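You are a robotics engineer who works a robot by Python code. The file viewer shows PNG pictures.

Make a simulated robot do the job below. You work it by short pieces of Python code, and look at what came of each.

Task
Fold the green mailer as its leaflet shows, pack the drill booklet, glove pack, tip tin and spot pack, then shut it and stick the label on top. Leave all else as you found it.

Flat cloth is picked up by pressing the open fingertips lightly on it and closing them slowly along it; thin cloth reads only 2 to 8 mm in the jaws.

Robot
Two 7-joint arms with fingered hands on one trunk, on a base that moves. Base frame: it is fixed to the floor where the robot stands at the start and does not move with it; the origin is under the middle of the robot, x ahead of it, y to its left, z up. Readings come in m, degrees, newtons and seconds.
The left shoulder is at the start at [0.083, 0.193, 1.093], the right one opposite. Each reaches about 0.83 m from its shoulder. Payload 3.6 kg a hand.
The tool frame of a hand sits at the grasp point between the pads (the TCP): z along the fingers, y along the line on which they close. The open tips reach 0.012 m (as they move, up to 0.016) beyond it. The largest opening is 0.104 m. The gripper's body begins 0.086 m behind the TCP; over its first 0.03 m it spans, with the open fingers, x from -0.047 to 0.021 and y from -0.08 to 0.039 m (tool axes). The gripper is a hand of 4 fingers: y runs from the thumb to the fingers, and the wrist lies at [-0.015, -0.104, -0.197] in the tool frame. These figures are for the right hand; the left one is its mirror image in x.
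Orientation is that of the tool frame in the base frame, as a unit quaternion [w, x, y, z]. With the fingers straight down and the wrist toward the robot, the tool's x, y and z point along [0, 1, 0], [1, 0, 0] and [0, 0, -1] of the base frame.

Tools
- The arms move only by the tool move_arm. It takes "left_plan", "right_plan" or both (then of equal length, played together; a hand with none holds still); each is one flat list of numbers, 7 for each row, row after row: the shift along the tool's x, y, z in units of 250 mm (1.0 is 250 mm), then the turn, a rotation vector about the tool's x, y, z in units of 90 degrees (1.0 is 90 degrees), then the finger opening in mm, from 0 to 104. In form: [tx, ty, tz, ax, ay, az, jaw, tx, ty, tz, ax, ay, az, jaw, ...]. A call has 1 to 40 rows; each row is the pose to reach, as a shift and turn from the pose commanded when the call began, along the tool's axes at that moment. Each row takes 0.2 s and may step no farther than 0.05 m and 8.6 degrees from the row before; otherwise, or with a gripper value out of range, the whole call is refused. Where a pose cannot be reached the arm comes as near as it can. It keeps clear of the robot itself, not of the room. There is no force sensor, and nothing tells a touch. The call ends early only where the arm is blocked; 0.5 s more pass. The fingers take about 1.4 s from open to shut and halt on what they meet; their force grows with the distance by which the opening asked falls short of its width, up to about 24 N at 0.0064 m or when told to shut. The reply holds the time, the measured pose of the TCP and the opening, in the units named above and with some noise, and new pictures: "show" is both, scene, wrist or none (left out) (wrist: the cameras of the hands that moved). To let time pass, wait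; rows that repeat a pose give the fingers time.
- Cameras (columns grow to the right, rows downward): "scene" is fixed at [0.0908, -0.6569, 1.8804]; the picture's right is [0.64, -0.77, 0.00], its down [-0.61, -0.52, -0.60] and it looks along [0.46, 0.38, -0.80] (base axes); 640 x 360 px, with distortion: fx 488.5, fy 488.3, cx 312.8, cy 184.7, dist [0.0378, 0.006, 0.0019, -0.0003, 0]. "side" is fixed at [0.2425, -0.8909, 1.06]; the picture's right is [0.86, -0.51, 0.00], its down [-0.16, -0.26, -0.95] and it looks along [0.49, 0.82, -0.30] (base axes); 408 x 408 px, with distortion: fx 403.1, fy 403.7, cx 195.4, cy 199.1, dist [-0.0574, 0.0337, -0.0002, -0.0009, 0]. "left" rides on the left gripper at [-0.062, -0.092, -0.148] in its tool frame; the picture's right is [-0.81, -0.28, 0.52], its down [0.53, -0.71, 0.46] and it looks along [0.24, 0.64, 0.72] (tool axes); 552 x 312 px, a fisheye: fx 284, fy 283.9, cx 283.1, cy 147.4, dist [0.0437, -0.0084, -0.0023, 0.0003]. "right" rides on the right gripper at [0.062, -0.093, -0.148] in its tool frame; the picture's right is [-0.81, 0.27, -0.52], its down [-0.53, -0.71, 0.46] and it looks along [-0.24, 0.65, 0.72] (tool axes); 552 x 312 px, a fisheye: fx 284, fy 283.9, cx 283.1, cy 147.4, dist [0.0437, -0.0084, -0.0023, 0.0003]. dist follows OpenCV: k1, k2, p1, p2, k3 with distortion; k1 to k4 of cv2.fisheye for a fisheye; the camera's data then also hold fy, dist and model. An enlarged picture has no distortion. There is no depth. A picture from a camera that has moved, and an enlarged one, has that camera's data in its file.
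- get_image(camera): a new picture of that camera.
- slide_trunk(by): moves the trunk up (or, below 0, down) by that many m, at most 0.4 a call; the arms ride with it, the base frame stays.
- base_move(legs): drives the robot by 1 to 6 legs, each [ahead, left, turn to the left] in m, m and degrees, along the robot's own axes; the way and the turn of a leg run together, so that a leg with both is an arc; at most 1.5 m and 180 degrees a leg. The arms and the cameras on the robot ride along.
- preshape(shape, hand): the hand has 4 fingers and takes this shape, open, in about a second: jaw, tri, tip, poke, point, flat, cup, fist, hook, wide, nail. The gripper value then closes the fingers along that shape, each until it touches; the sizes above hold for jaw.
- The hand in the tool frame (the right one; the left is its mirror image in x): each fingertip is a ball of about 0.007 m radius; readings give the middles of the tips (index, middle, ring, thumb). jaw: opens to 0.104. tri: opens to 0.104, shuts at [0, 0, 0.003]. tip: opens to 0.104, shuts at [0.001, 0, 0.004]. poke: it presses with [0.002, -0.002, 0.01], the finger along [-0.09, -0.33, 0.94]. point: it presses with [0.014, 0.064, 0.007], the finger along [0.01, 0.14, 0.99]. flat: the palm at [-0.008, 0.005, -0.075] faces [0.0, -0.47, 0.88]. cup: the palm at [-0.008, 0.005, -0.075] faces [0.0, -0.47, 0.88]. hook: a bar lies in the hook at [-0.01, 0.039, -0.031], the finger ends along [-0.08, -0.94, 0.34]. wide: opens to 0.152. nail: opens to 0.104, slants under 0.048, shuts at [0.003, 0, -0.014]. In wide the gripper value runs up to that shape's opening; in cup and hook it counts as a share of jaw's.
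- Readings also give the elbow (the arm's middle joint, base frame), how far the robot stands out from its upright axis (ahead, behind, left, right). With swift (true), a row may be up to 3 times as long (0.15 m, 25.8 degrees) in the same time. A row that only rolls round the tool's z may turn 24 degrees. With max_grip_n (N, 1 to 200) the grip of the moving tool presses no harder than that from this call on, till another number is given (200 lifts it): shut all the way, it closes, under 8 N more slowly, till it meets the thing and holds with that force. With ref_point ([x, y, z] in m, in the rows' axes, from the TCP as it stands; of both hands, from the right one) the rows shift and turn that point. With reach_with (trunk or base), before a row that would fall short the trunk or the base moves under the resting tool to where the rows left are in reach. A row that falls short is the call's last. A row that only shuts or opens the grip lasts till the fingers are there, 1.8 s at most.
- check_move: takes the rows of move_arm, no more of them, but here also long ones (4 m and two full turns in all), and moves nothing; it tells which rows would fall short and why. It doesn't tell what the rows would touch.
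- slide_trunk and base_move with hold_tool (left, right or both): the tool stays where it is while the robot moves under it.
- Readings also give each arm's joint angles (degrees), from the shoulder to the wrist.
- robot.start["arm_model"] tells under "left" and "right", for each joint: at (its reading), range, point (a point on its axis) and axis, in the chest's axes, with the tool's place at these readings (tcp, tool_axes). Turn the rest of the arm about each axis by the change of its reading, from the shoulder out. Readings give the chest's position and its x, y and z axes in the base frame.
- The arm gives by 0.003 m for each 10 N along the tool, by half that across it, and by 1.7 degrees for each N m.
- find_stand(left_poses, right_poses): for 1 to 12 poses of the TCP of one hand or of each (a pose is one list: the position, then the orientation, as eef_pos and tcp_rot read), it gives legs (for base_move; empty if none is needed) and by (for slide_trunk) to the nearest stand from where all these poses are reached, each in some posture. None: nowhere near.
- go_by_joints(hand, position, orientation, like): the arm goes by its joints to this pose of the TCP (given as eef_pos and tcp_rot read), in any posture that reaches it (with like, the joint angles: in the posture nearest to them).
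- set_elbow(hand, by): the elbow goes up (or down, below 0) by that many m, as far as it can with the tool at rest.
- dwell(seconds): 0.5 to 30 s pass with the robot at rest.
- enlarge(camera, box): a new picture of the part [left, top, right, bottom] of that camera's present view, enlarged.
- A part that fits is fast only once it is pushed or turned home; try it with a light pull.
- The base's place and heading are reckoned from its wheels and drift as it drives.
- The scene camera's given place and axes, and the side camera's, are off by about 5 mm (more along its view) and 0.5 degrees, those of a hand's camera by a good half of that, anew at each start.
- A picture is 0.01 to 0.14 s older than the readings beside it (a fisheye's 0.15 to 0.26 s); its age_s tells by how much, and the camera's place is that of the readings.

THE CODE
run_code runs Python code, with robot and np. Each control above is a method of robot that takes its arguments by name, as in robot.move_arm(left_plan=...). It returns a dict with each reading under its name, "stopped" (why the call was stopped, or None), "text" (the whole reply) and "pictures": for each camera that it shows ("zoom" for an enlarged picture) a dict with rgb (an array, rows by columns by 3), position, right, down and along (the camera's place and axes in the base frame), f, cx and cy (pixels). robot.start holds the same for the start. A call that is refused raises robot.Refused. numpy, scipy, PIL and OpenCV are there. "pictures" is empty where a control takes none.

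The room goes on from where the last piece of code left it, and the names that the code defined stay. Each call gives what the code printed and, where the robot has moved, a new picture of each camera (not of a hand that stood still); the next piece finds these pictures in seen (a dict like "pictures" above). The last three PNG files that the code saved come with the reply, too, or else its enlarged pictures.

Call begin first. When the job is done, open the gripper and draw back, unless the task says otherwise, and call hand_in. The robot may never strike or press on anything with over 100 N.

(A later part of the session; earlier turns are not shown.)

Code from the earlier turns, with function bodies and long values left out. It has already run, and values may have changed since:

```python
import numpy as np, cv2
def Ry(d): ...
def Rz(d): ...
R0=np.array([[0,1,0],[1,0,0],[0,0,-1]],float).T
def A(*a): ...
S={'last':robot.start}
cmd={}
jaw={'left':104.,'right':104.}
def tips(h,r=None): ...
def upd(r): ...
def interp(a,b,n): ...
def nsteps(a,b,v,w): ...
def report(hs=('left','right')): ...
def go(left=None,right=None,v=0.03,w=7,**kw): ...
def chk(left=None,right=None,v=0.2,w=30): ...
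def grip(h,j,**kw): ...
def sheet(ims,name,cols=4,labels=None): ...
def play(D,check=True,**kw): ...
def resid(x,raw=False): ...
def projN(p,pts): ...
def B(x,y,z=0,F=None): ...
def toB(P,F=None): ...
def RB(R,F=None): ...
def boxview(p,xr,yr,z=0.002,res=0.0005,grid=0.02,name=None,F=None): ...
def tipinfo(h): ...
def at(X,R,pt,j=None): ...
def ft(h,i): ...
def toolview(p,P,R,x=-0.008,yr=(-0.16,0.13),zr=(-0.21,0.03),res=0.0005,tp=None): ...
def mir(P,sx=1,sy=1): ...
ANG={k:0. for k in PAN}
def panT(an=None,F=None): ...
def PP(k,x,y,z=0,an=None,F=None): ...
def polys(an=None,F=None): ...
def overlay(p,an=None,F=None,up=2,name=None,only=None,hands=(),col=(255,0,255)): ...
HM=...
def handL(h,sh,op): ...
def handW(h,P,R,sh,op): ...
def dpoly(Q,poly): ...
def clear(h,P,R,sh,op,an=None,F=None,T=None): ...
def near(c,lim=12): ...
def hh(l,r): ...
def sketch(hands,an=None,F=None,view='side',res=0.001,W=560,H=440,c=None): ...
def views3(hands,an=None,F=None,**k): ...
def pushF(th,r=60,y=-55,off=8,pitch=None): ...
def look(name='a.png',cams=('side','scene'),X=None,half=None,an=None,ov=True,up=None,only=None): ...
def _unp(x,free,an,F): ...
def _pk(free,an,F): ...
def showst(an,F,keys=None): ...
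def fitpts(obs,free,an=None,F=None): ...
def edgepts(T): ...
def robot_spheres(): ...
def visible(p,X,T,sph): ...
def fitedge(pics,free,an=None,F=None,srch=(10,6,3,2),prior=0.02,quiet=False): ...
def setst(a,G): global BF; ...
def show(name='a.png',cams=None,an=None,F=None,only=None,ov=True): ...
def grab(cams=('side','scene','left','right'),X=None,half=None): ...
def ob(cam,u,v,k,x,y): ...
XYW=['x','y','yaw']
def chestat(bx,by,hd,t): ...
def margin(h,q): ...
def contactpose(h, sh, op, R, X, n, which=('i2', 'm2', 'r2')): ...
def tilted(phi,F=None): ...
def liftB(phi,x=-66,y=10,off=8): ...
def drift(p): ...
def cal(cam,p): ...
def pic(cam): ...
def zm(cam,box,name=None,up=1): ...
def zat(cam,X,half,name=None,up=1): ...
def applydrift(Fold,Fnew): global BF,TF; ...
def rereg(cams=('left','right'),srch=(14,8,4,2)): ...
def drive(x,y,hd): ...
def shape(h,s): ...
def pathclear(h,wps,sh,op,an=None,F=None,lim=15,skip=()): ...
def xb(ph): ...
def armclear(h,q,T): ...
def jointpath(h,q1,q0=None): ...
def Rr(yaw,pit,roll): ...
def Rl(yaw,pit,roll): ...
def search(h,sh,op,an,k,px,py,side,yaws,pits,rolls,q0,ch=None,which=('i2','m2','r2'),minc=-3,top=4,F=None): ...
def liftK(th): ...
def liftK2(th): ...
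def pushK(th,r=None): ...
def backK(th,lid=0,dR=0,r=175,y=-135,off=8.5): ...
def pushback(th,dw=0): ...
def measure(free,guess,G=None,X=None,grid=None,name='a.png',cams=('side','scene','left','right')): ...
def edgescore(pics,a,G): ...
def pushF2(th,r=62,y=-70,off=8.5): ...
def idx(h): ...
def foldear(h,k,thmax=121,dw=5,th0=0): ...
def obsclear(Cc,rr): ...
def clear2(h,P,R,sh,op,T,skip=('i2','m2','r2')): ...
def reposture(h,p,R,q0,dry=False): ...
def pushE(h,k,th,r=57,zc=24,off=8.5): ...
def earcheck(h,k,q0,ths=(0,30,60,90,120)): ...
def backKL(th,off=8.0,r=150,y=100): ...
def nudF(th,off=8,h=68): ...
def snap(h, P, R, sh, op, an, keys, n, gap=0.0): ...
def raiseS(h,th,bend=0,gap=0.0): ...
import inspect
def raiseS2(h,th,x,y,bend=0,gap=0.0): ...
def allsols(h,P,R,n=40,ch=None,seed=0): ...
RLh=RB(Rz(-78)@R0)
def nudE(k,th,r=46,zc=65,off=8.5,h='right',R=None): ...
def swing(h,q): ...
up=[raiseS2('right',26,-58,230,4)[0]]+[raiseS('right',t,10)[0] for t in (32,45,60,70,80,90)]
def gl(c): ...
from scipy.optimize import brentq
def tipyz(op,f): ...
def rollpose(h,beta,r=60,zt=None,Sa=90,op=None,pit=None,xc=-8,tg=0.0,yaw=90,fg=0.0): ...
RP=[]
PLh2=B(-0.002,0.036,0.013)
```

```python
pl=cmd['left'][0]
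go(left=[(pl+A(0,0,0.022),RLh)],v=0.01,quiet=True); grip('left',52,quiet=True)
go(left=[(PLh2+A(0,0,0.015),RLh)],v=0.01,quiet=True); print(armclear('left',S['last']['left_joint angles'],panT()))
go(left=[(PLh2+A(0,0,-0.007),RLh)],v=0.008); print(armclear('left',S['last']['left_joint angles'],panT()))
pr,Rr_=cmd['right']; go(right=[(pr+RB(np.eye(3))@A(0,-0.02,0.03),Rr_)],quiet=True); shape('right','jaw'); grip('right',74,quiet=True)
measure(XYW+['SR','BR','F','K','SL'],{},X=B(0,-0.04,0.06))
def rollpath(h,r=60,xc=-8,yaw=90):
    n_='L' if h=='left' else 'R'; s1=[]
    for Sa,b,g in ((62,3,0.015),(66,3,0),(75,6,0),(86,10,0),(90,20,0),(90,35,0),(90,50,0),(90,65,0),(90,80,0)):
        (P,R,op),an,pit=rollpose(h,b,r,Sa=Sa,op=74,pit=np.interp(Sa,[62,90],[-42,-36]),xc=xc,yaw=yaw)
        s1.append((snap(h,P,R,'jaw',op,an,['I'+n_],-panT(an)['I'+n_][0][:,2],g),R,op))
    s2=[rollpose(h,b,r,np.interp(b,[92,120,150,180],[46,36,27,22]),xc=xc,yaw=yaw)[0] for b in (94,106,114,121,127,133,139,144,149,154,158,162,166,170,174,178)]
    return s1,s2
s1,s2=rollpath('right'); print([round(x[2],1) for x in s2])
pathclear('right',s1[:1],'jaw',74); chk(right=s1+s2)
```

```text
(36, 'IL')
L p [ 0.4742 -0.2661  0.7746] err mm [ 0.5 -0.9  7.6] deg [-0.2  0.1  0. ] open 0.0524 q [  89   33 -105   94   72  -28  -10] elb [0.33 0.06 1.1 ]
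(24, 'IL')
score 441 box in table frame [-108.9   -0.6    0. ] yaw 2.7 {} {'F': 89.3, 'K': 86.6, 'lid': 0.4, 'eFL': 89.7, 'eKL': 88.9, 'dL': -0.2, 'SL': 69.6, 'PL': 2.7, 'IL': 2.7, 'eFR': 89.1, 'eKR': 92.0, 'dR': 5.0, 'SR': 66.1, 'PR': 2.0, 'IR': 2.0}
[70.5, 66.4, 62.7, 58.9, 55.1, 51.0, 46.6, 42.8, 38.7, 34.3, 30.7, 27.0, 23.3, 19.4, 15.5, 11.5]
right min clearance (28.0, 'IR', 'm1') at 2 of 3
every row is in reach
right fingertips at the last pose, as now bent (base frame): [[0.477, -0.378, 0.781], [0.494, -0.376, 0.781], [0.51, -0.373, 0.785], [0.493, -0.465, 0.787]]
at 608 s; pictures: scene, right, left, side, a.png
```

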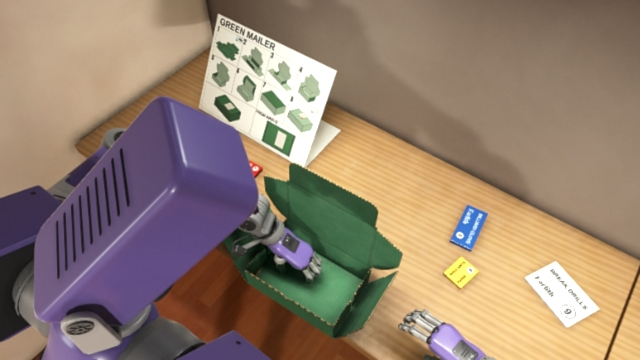

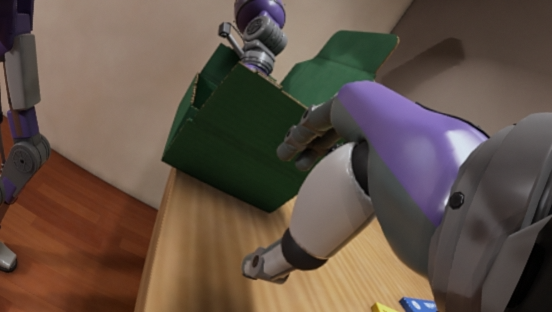

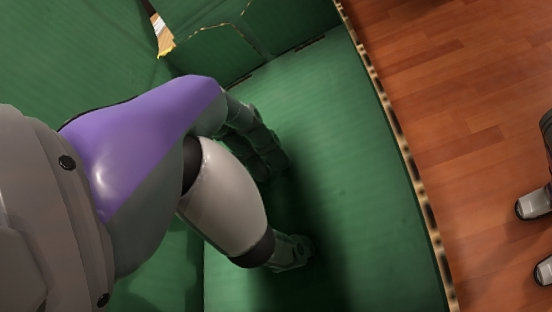

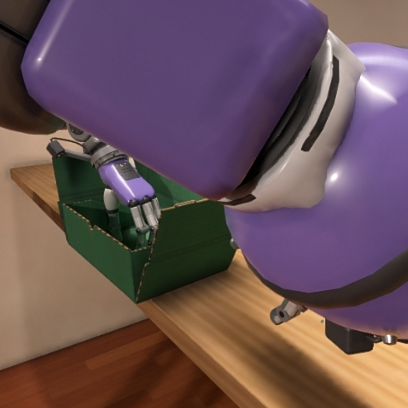

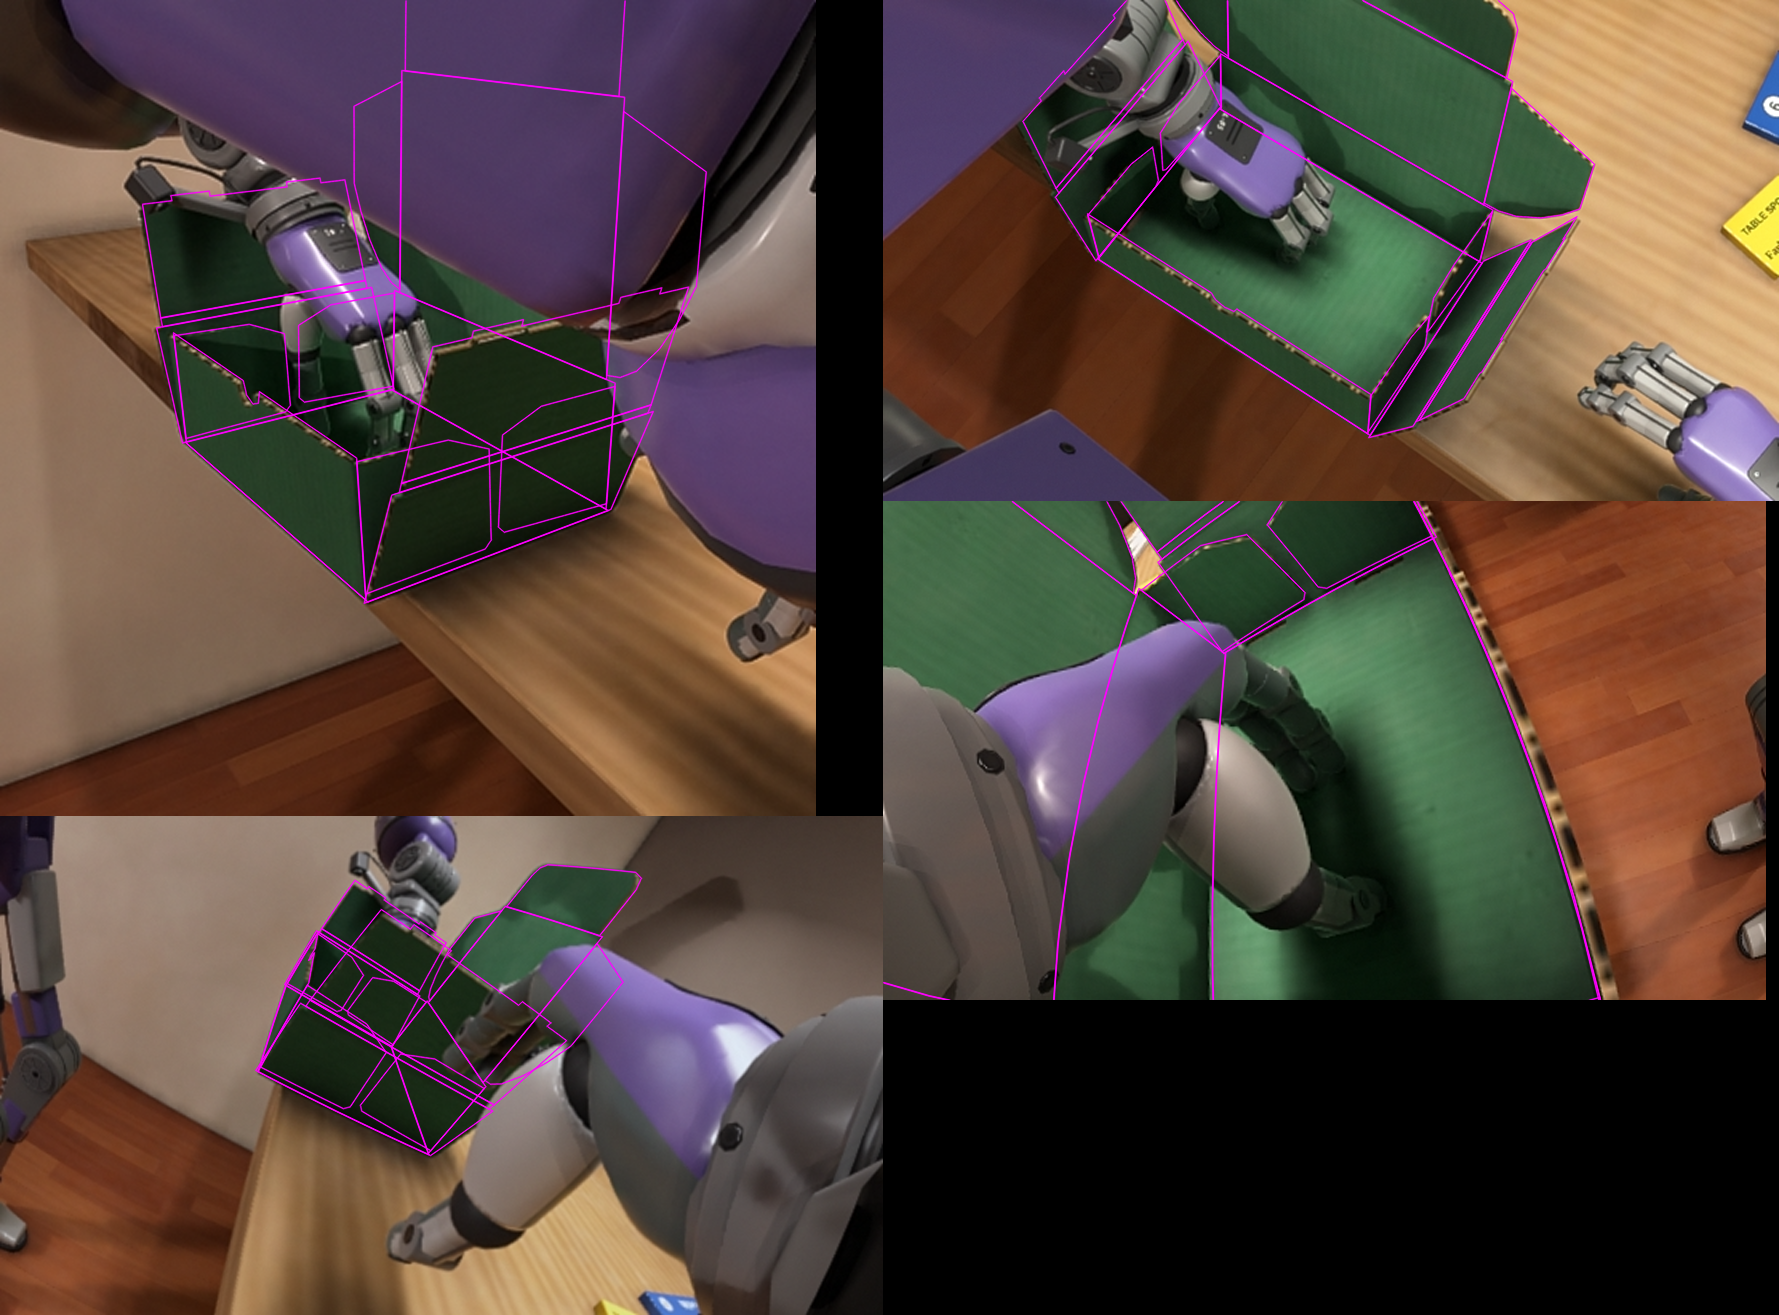

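```python
ANG['SL']=66
go(right=s1[:1],v=0.02,quiet=True); go(right=s1[1:],v=0.007); report(['left'])
measure(XYW+['SR','BR','F','K'],{'SR':90,'PR':40,'IR':40,'eFR':90,'eKR':90},X=B(0,-0.06,0.06))
```

```text
R p [ 0.4862 -0.4027  0.8439] err mm [ 2.1 -1.2  1.9] deg [ 0.3 -0.1 -0.2] open 0.0738 q [ 71  51 -77  74 -27  64  68] elb [ 0.29 -0.69  1.08]
L p [ 0.4771 -0.267   0.7744] err mm [ 3.4 -1.8  7.4] deg [-0.3 -0.2  0.1] open 0.0518 q [  89   33 -104   94   72  -28   -9] elb [0.33 0.06 1.1 ]
score 379 box in table frame [-109.2   -1.7    0. ] yaw 2.6 {} {'F': 89.7, 'K': 87.1, 'lid': 0.4, 'eFL': 89.7, 'eKL': 88.9, 'dL': -0.2, 'SL': 66.0, 'PL': 2.7, 'IL': 2.7, 'eFR': 90.0, 'eKR': 90.0, 'dR': 5.0, 'SR': 90.4, 'PR': 38.2, 'IR': 38.2}
at 615 s; pictures: scene, right, side, a.png
```

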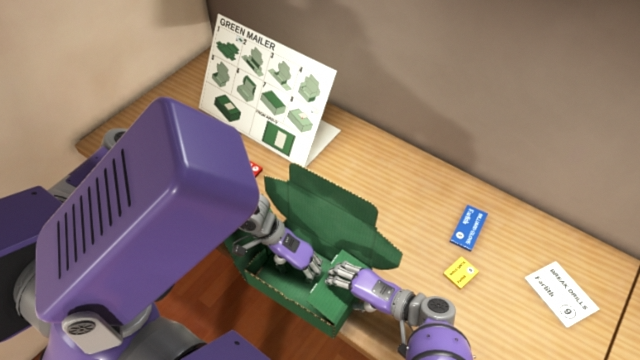

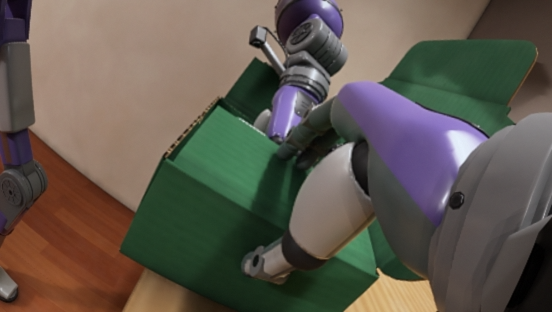

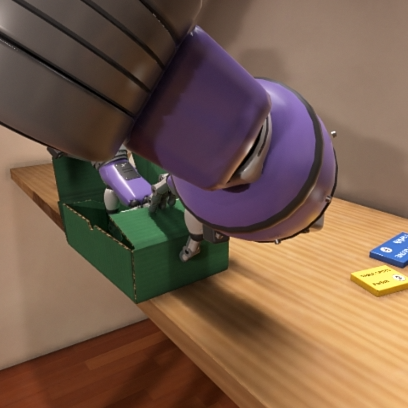

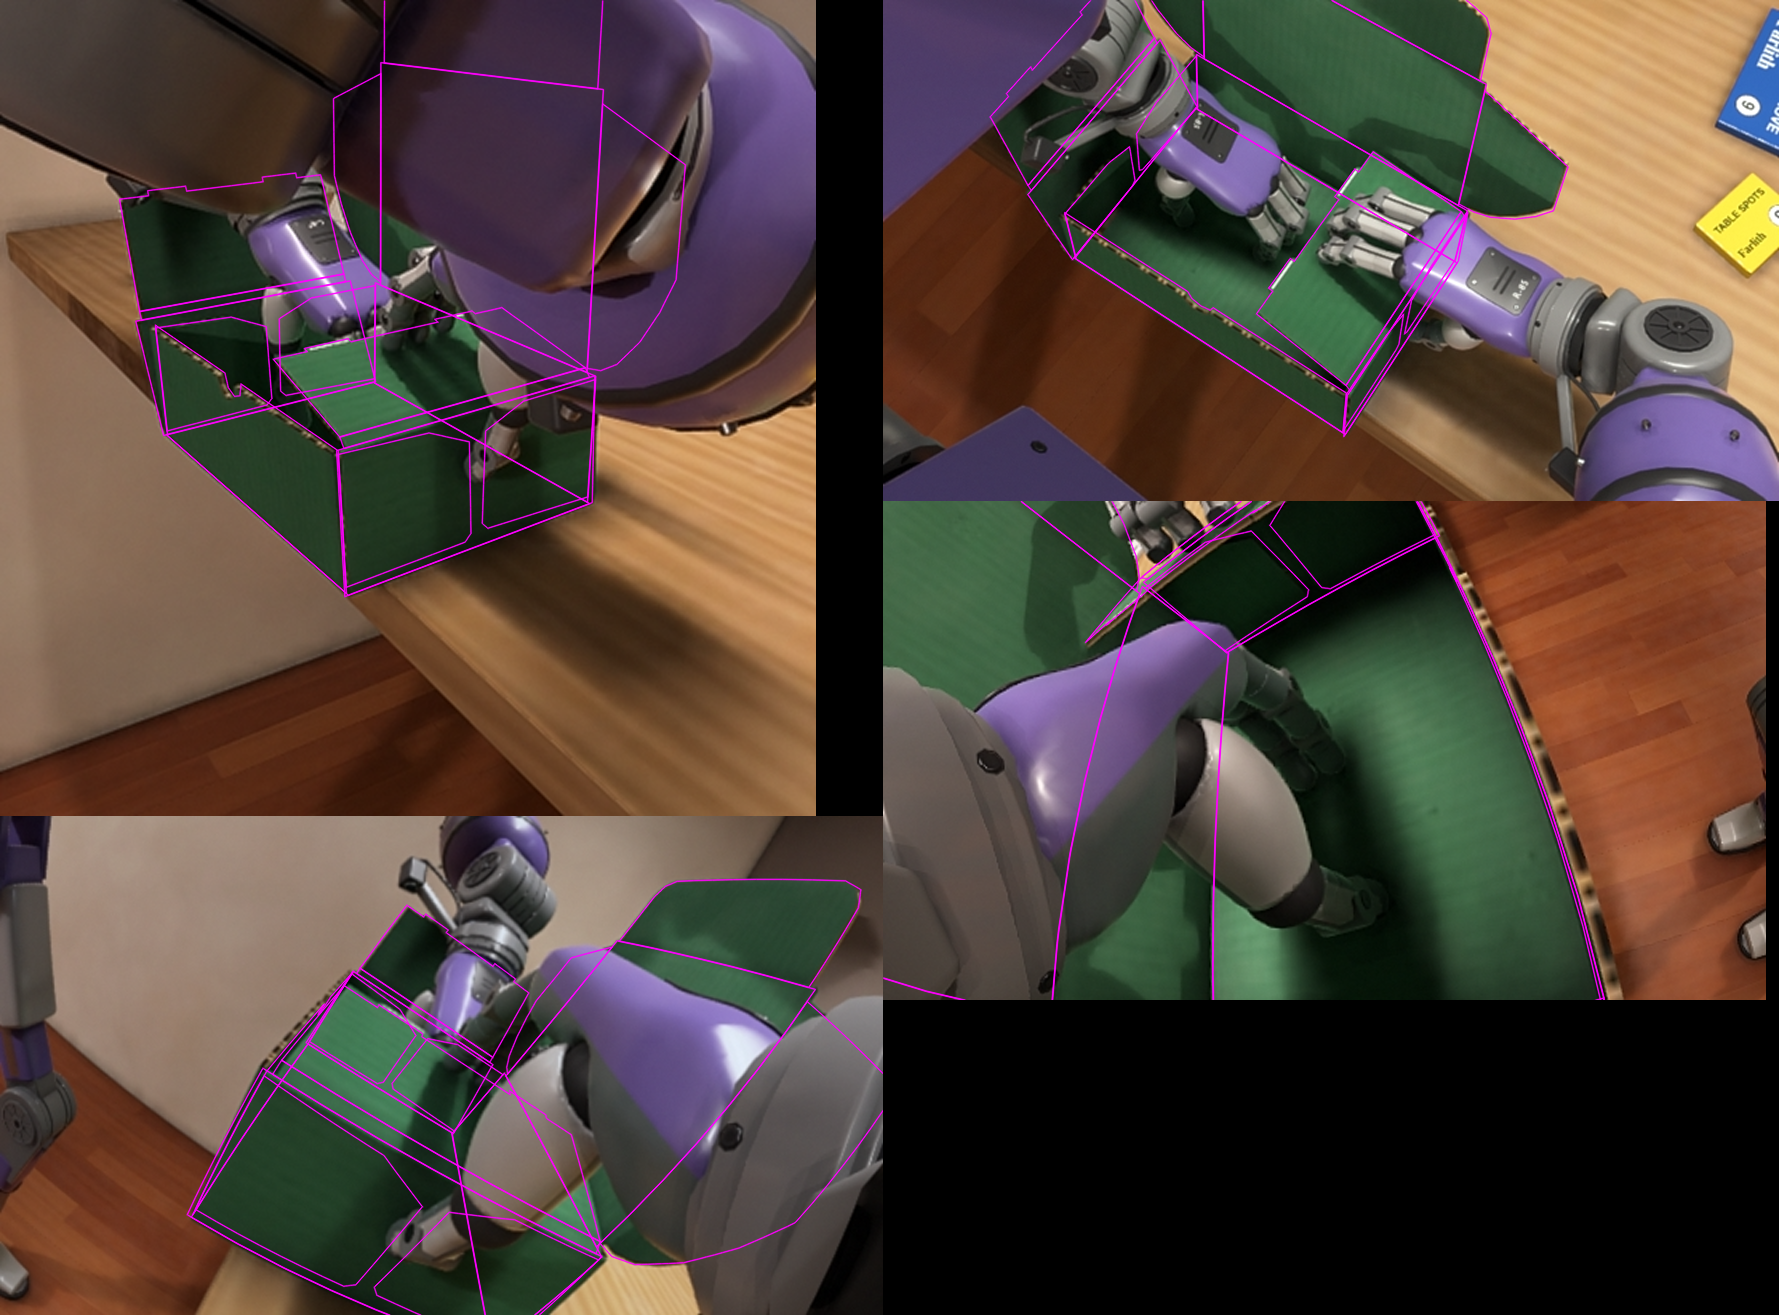

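```python
def stepplay(h,poses,n=2,**kw):
    cur=(cmd[h][0],cmd[h][1],jaw[h]); D=[]
    for p in poses:
        for x in interp(cur,p,max(n,nsteps(cur,p,0.03,7))): D.append((x[0],x[1],p[2]))
        cur=p
    return play({h:D},**kw)
stepplay('right',s2[:8]); report(['left'])
measure(XYW+['SR','BR','F','K'],{'SR':90,'PR':71,'IR':71},X=B(0,-0.06,0.06))
```

```text
R p [ 0.4864 -0.4079  0.8007] err mm [ 1.7 -1.9  1.9] deg [ 0.1 -0.3 -0.5] open 0.0437 q [ 84  51 -93  86 -54  46  93] elb [ 0.31 -0.7   1.11]
L p [ 0.477  -0.267   0.7748] err mm [ 3.3 -1.8  7.8] deg [-0.2 -0.2  0.1] open 0.0524 q [  89   33 -104   94   71  -28   -9] elb [0.33 0.06 1.1 ]
score 365 box in table frame [-108.6   -2.     0. ] yaw 2.8 {} {'F': 89.3, 'K': 87.0, 'lid': 0.4, 'eFL': 89.7, 'eKL': 88.9, 'dL': -0.2, 'SL': 66.0, 'PL': 2.7, 'IL': 2.7, 'eFR': 90.0, 'eKR': 90.0, 'dR': 5.0, 'SR': 89.3, 'PR': 70.1, 'IR': 70.1}
at 619 s; pictures: scene, right, side, a.png
```

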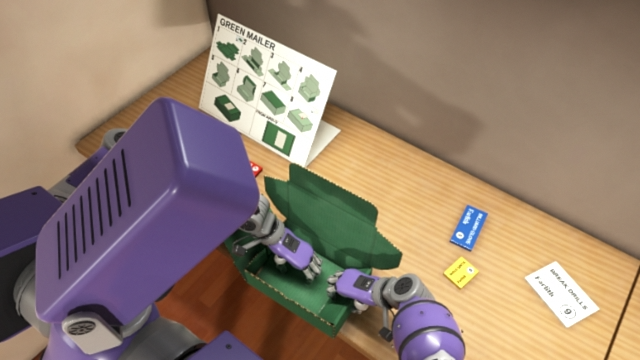

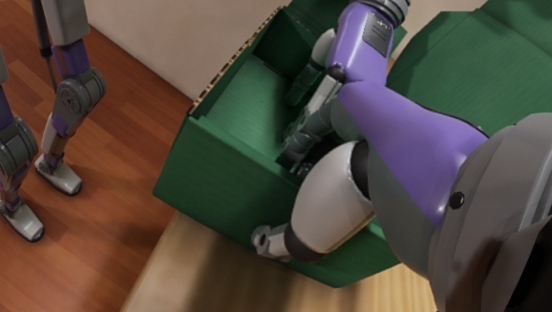

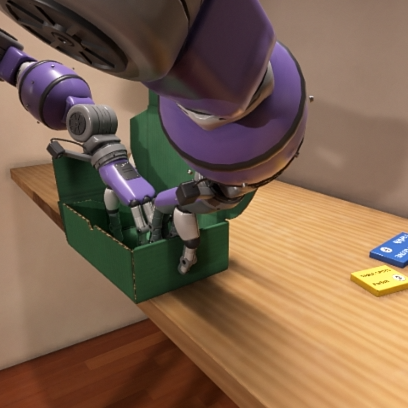

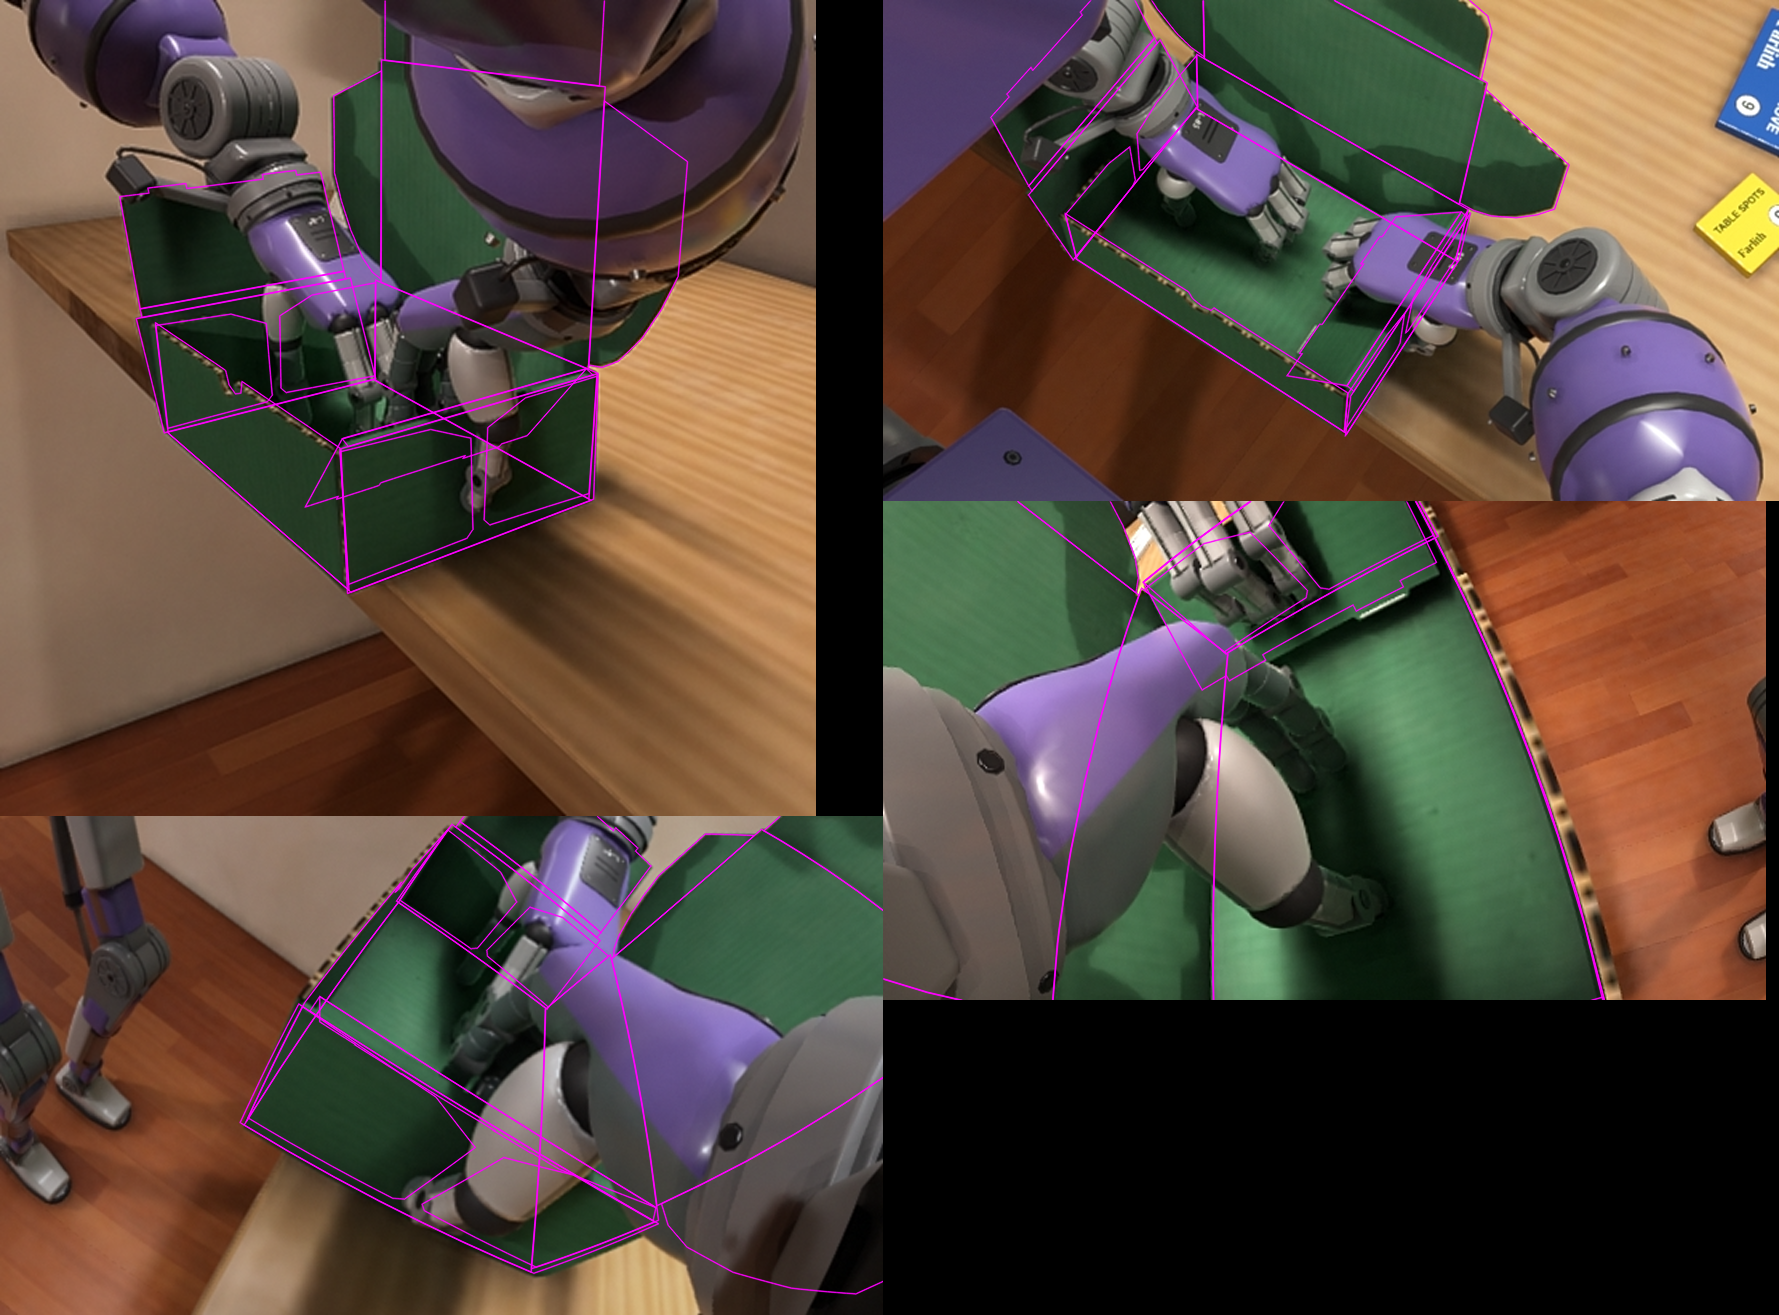

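```python
for k0,k1 in((8,12),(12,14),(14,16)):
    stepplay('right',s2[k0:k1]); print('asked',round(s2[k1-1][2],1))
report(['left'])
a=zat('left',B(-0.04,-0.118,0.01),70,'b.png',1)
grab(X=B(0,-0.06,0.06)); show('a.png',ov=False)
```

```text
R p [ 0.4882 -0.4149  0.7949] err mm [ 2.7 -2.2  3.7] deg [ 0.3 -0.4 -0.5] open 0.0281 q [ 88  50 -98  88 -62  44 102] elb [ 0.32 -0.69  1.13]
asked 27.0
R p [ 0.4886 -0.4147  0.795 ] err mm [2.7 1.5 6.3] deg [ 0.6 -0.5 -0.3] open 0.0237 q [  90   49 -101   90  -66   43  107] elb [ 0.33 -0.69  1.13]
asked 19.4
R p [ 0.4876 -0.4161  0.7938] err mm [1.2 3.7 7. ] deg [ 1.  -0.4  0.1] open 0.0232 q [  92   49 -102   90  -69   43  110] elb [ 0.33 -0.69  1.14]
asked 11.5
L p [ 0.4768 -0.2669  0.7739] err mm [ 3.1 -1.7  6.9] deg [-0.3 -0.3 -0.1] open 0.0527 q [  89   33 -104   94   72  -28  -10] elb [0.33 0.06 1.1 ]
at 624 s; pictures: scene, right, side, b.png, a.png
```

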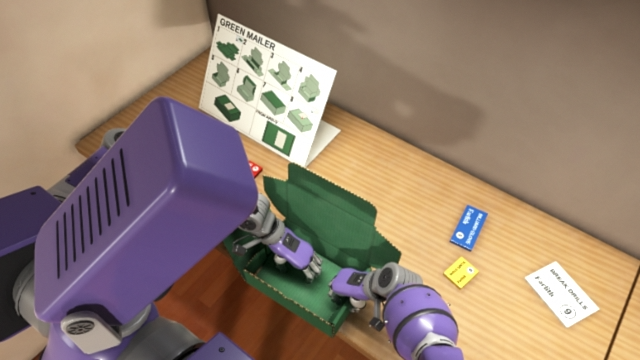

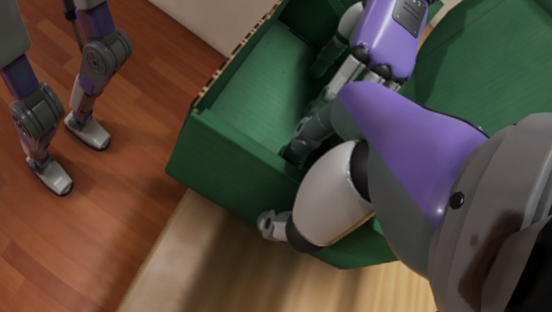

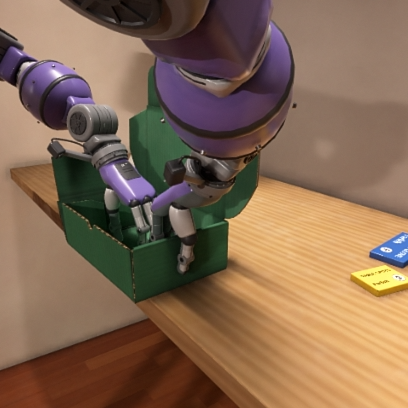

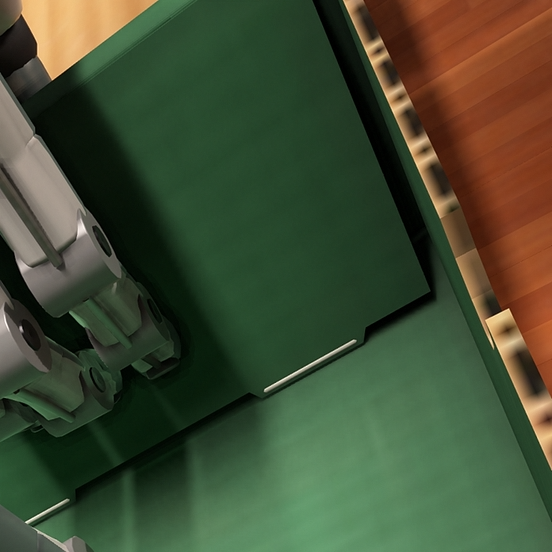

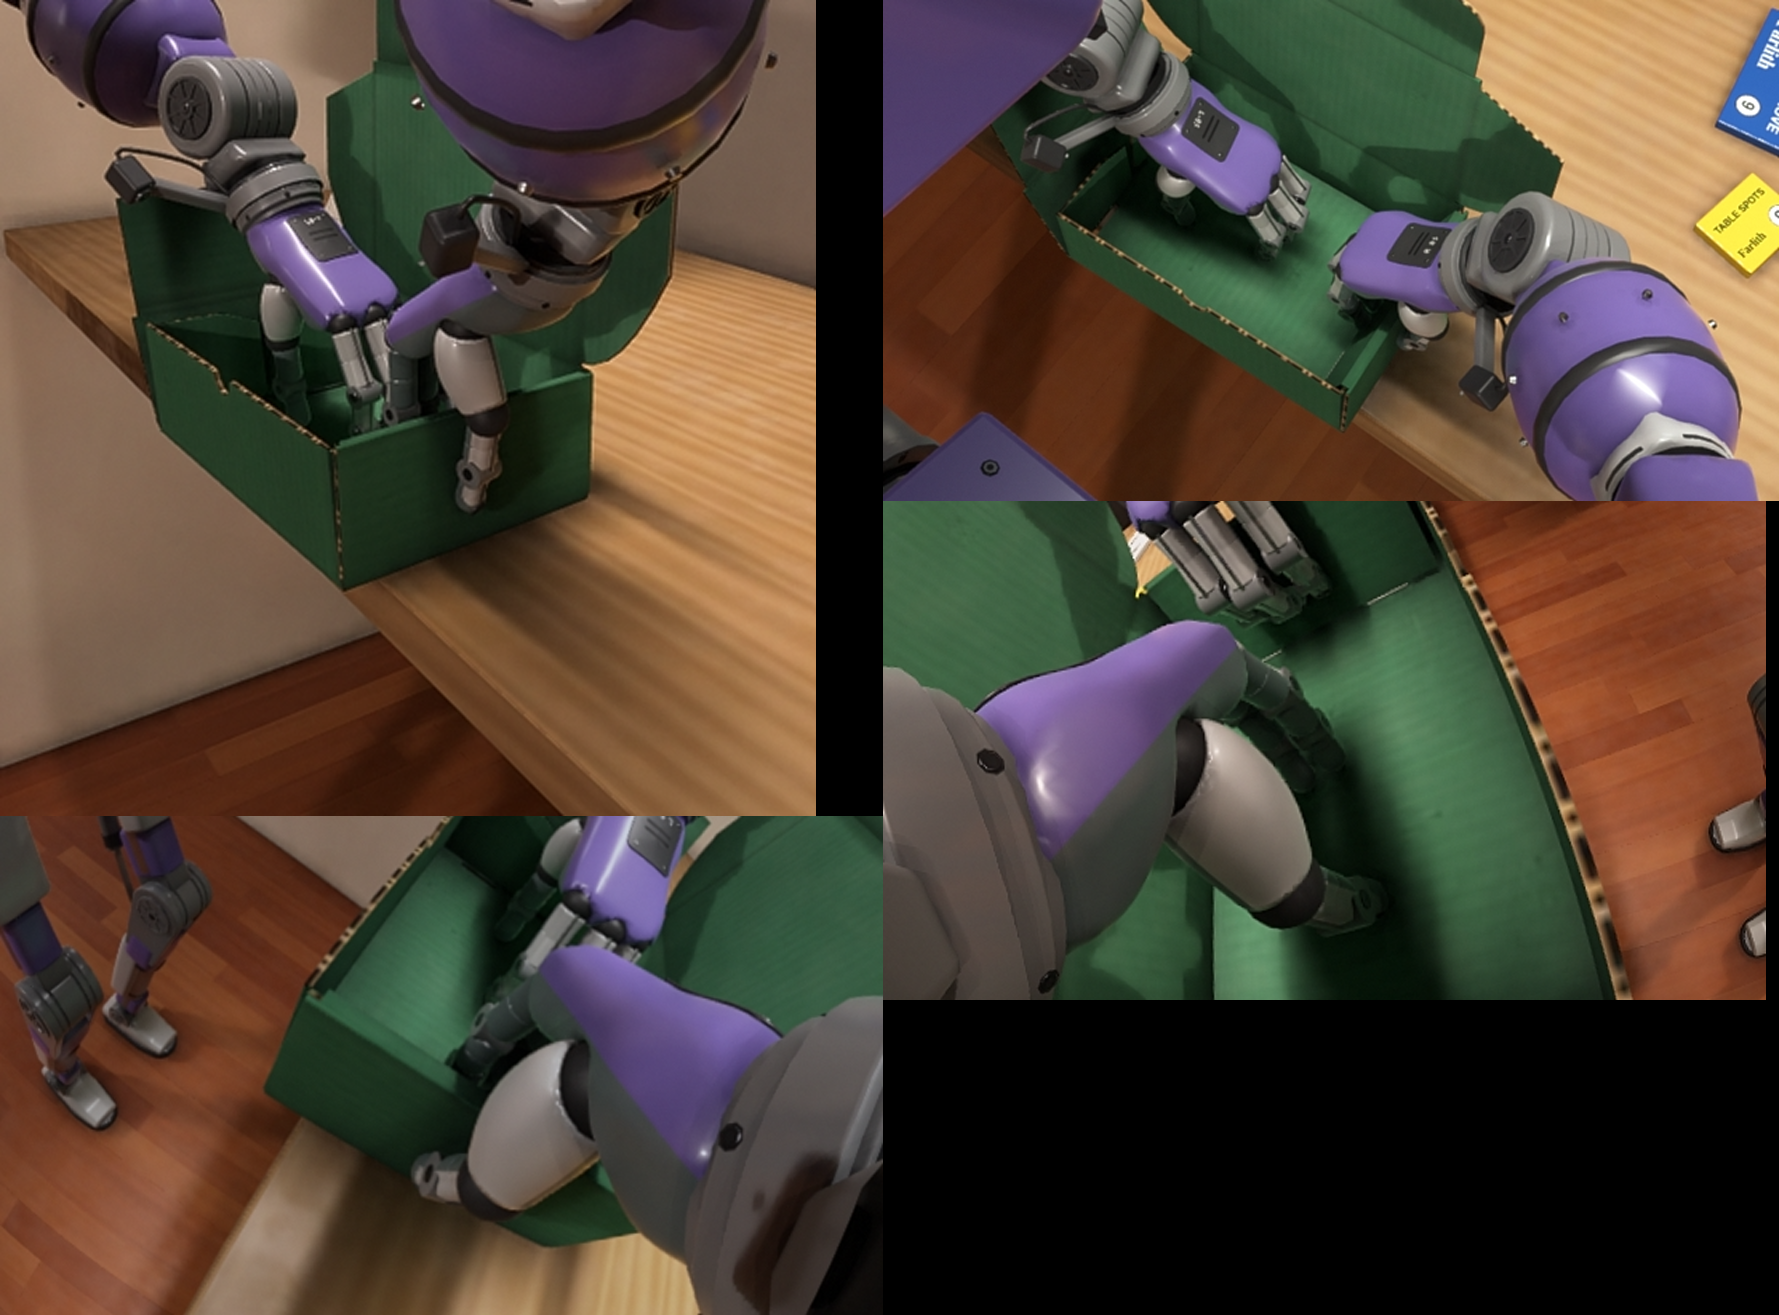

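```python
print(np.round(toB(tips('right'))*1000,1))
def pinchpose(h,y,z,pit,op,xc=-8,yaw=90):
    s=1 if h=='left' else -1
    return (B(xc/1000,s*y/1000,z/1000),RB(Rz(-s*yaw)@Ry(pit)@R0),op)
stepplay('right',[pinchpose('right',118,30,1,7),pinchpose('right',118,33,-2,7)],n=3); print(np.round(toB(tips('right'))*1000,1))
stepplay('right',[pinchpose('right',118,34,-7,7)],n=4); print(np.round(toB(tips('right'))*1000,1))
a=zat('left',B(-0.04,-0.118,0.01),70,'b.png',1)
```

```text
[[ -12.8  -95.4   29.7]
 [   4.1  -94.8   29.8]
 [  20.3  -96.1   31.9]
 [  -5.9 -129.4   31. ]]
R p [ 0.4861 -0.4199  0.7957] err mm [-0.7  0.5  1.7] deg [ 0.2 -0.2  0.1] open 0.0221 q [ 89  50 -98  88 -63  44 102] elb [ 0.32 -0.69  1.13]
[[ -13.7  -99.1   32.5]
 [   3.   -98.1   32.5]
 [  18.3  -99.7   35.1]
 [  -8.5 -129.9   32.4]]
R p [ 0.4881 -0.4217  0.7931] err mm [ 1.3 -1.3 -1.9] deg [0. 0. 0.] open 0.0193 q [ 85  51 -94  85 -56  46  94] elb [ 0.31 -0.7   1.11]
[[ -13.5 -103.3   30.7]
 [   4.9 -103.1   31.5]
 [  20.3 -103.9   34.7]
 [  -6.8 -131.4   30.6]]
at 627 s; pictures: scene, right, side, b.png
```

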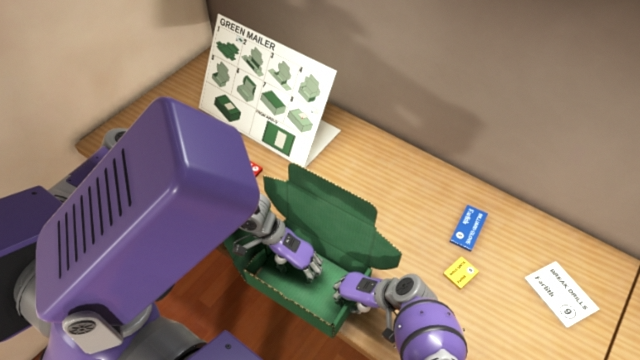

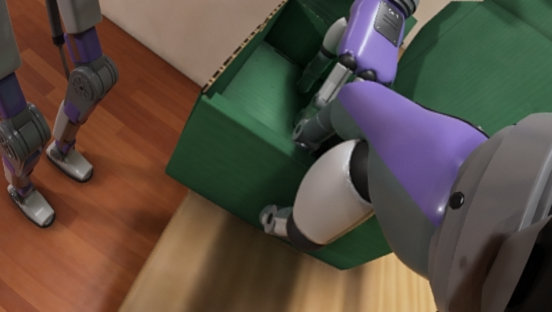

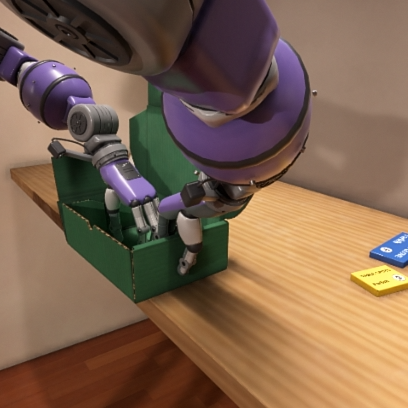

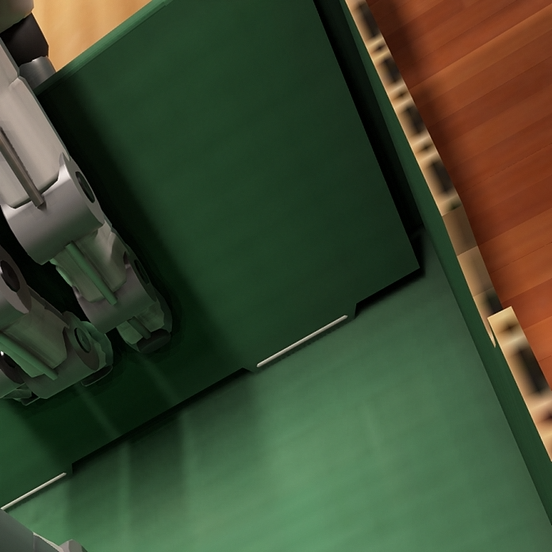

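```python
for y,z,pit in((121,34,-11),(123,34,-15)):
    stepplay('right',[pinchpose('right',y,z,pit,3)],n=4); print(np.round(toB(tips('right'))*1000,1))
    if S['last']['right_opening']<0.012: break
report(['left'])
a=zat('left',B(-0.04,-0.118,0.01),70,'b.png',1)
```

```text
R p [ 0.4882 -0.4245  0.796 ] err mm [ 1.  -1.1  1. ] deg [-0.4 -0.2  0. ] open 0.0106 q [ 82  52 -91  83 -51  48  88] elb [ 0.31 -0.7   1.11]
[[ -12.1 -110.5   34.2]
 [   4.1 -110.5   35. ]
 [  19.8 -109.8   38.7]
 [  -6.6 -130.4   31.8]]
L p [ 0.4759 -0.2674  0.7757] err mm [ 2.2 -2.2  8.7] deg [-0.3 -0.1  0.1] open 0.0519 q [  89   33 -104   94   72  -28   -9] elb [0.33 0.06 1.1 ]
at 630 s; pictures: scene, right, side, b.png
```

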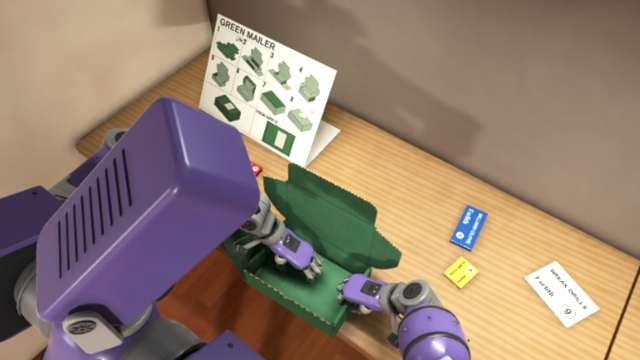

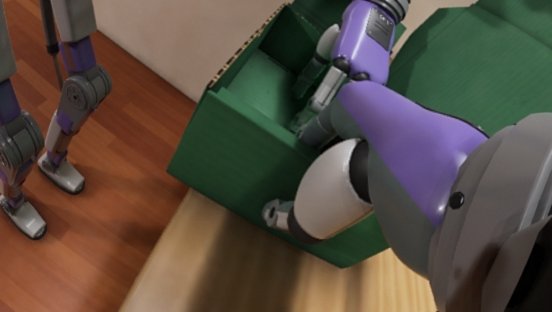

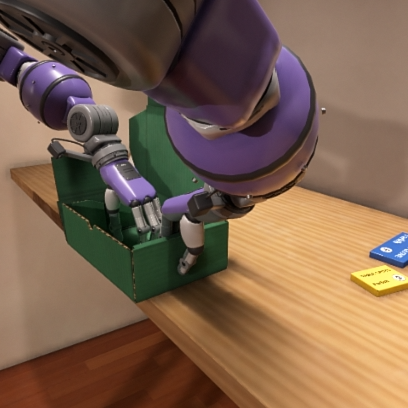

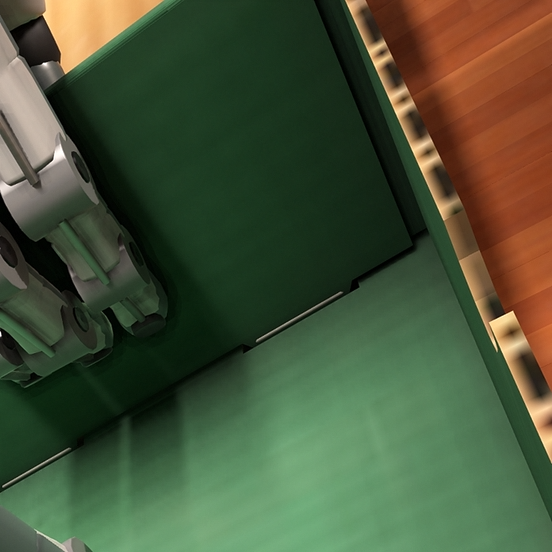

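```python
stepplay('right',[pinchpose('right',121,32,-5,3),pinchpose('right',121,29,2,3)],n=3); print(np.round(toB(tips('right'))*1000,1))
upd(robot.dwell(seconds=8))
a=zat('left',B(-0.04,-0.118,0.005),40,'c.png',1)
stepplay('right',[pinchpose('right',121,32,2,3)],n=2)
stepplay('right',[pinchpose('right',121,32,2,o) for o in(10,14,18,24,34)],n=2)
a=zat('left',B(-0.04,-0.118,0.005),40,'b.png',1)
measure(XYW+['SR','BR','F','K'],{'SR':90,'PR':90,'IR':90},X=B(0,-0.06,0.06))
```

```text
R p [ 0.4889 -0.4231  0.7942] err mm [1.7 0.3 4.2] deg [ 0.4 -0.2  0. ] open 0.0107 q [  91   50 -101   90  -68   44  108] elb [ 0.33 -0.69  1.13]
[[ -10.6 -111.1   29.3]
 [   5.1 -111.1   32.1]
 [  20.5 -110.1   35.3]
 [  -6.2 -129.8   31.5]]
R p [ 0.4892 -0.4232  0.7947] err mm [2.  0.2 1.7] deg [ 0.3 -0.3 -0.1] open 0.0096 q [  91   50 -101   90  -68   44  108] elb [ 0.33 -0.69  1.13]
R p [ 0.4898 -0.4246  0.793 ] err mm [ 2.6 -1.2  0. ] deg [ 0.3 -0.1 -0.2] open 0.0352 q [  91   50 -101   90  -68   44  108] elb [ 0.33 -0.69  1.13]
score 354 box in table frame [-109.3   -0.4    0. ] yaw 3.0 {} {'F': 89.6, 'K': 87.4, 'lid': 0.4, 'eFL': 89.7, 'eKL': 88.9, 'dL': -0.2, 'SL': 66.0, 'PL': 2.7, 'IL': 2.7, 'eFR': 90.0, 'eKR': 90.0, 'dR': 5.0, 'SR': 91.2, 'PR': 90.1, 'IR': 90.1}
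at 643 s; pictures: scene, right, side, c.png, b.png, a.png
```

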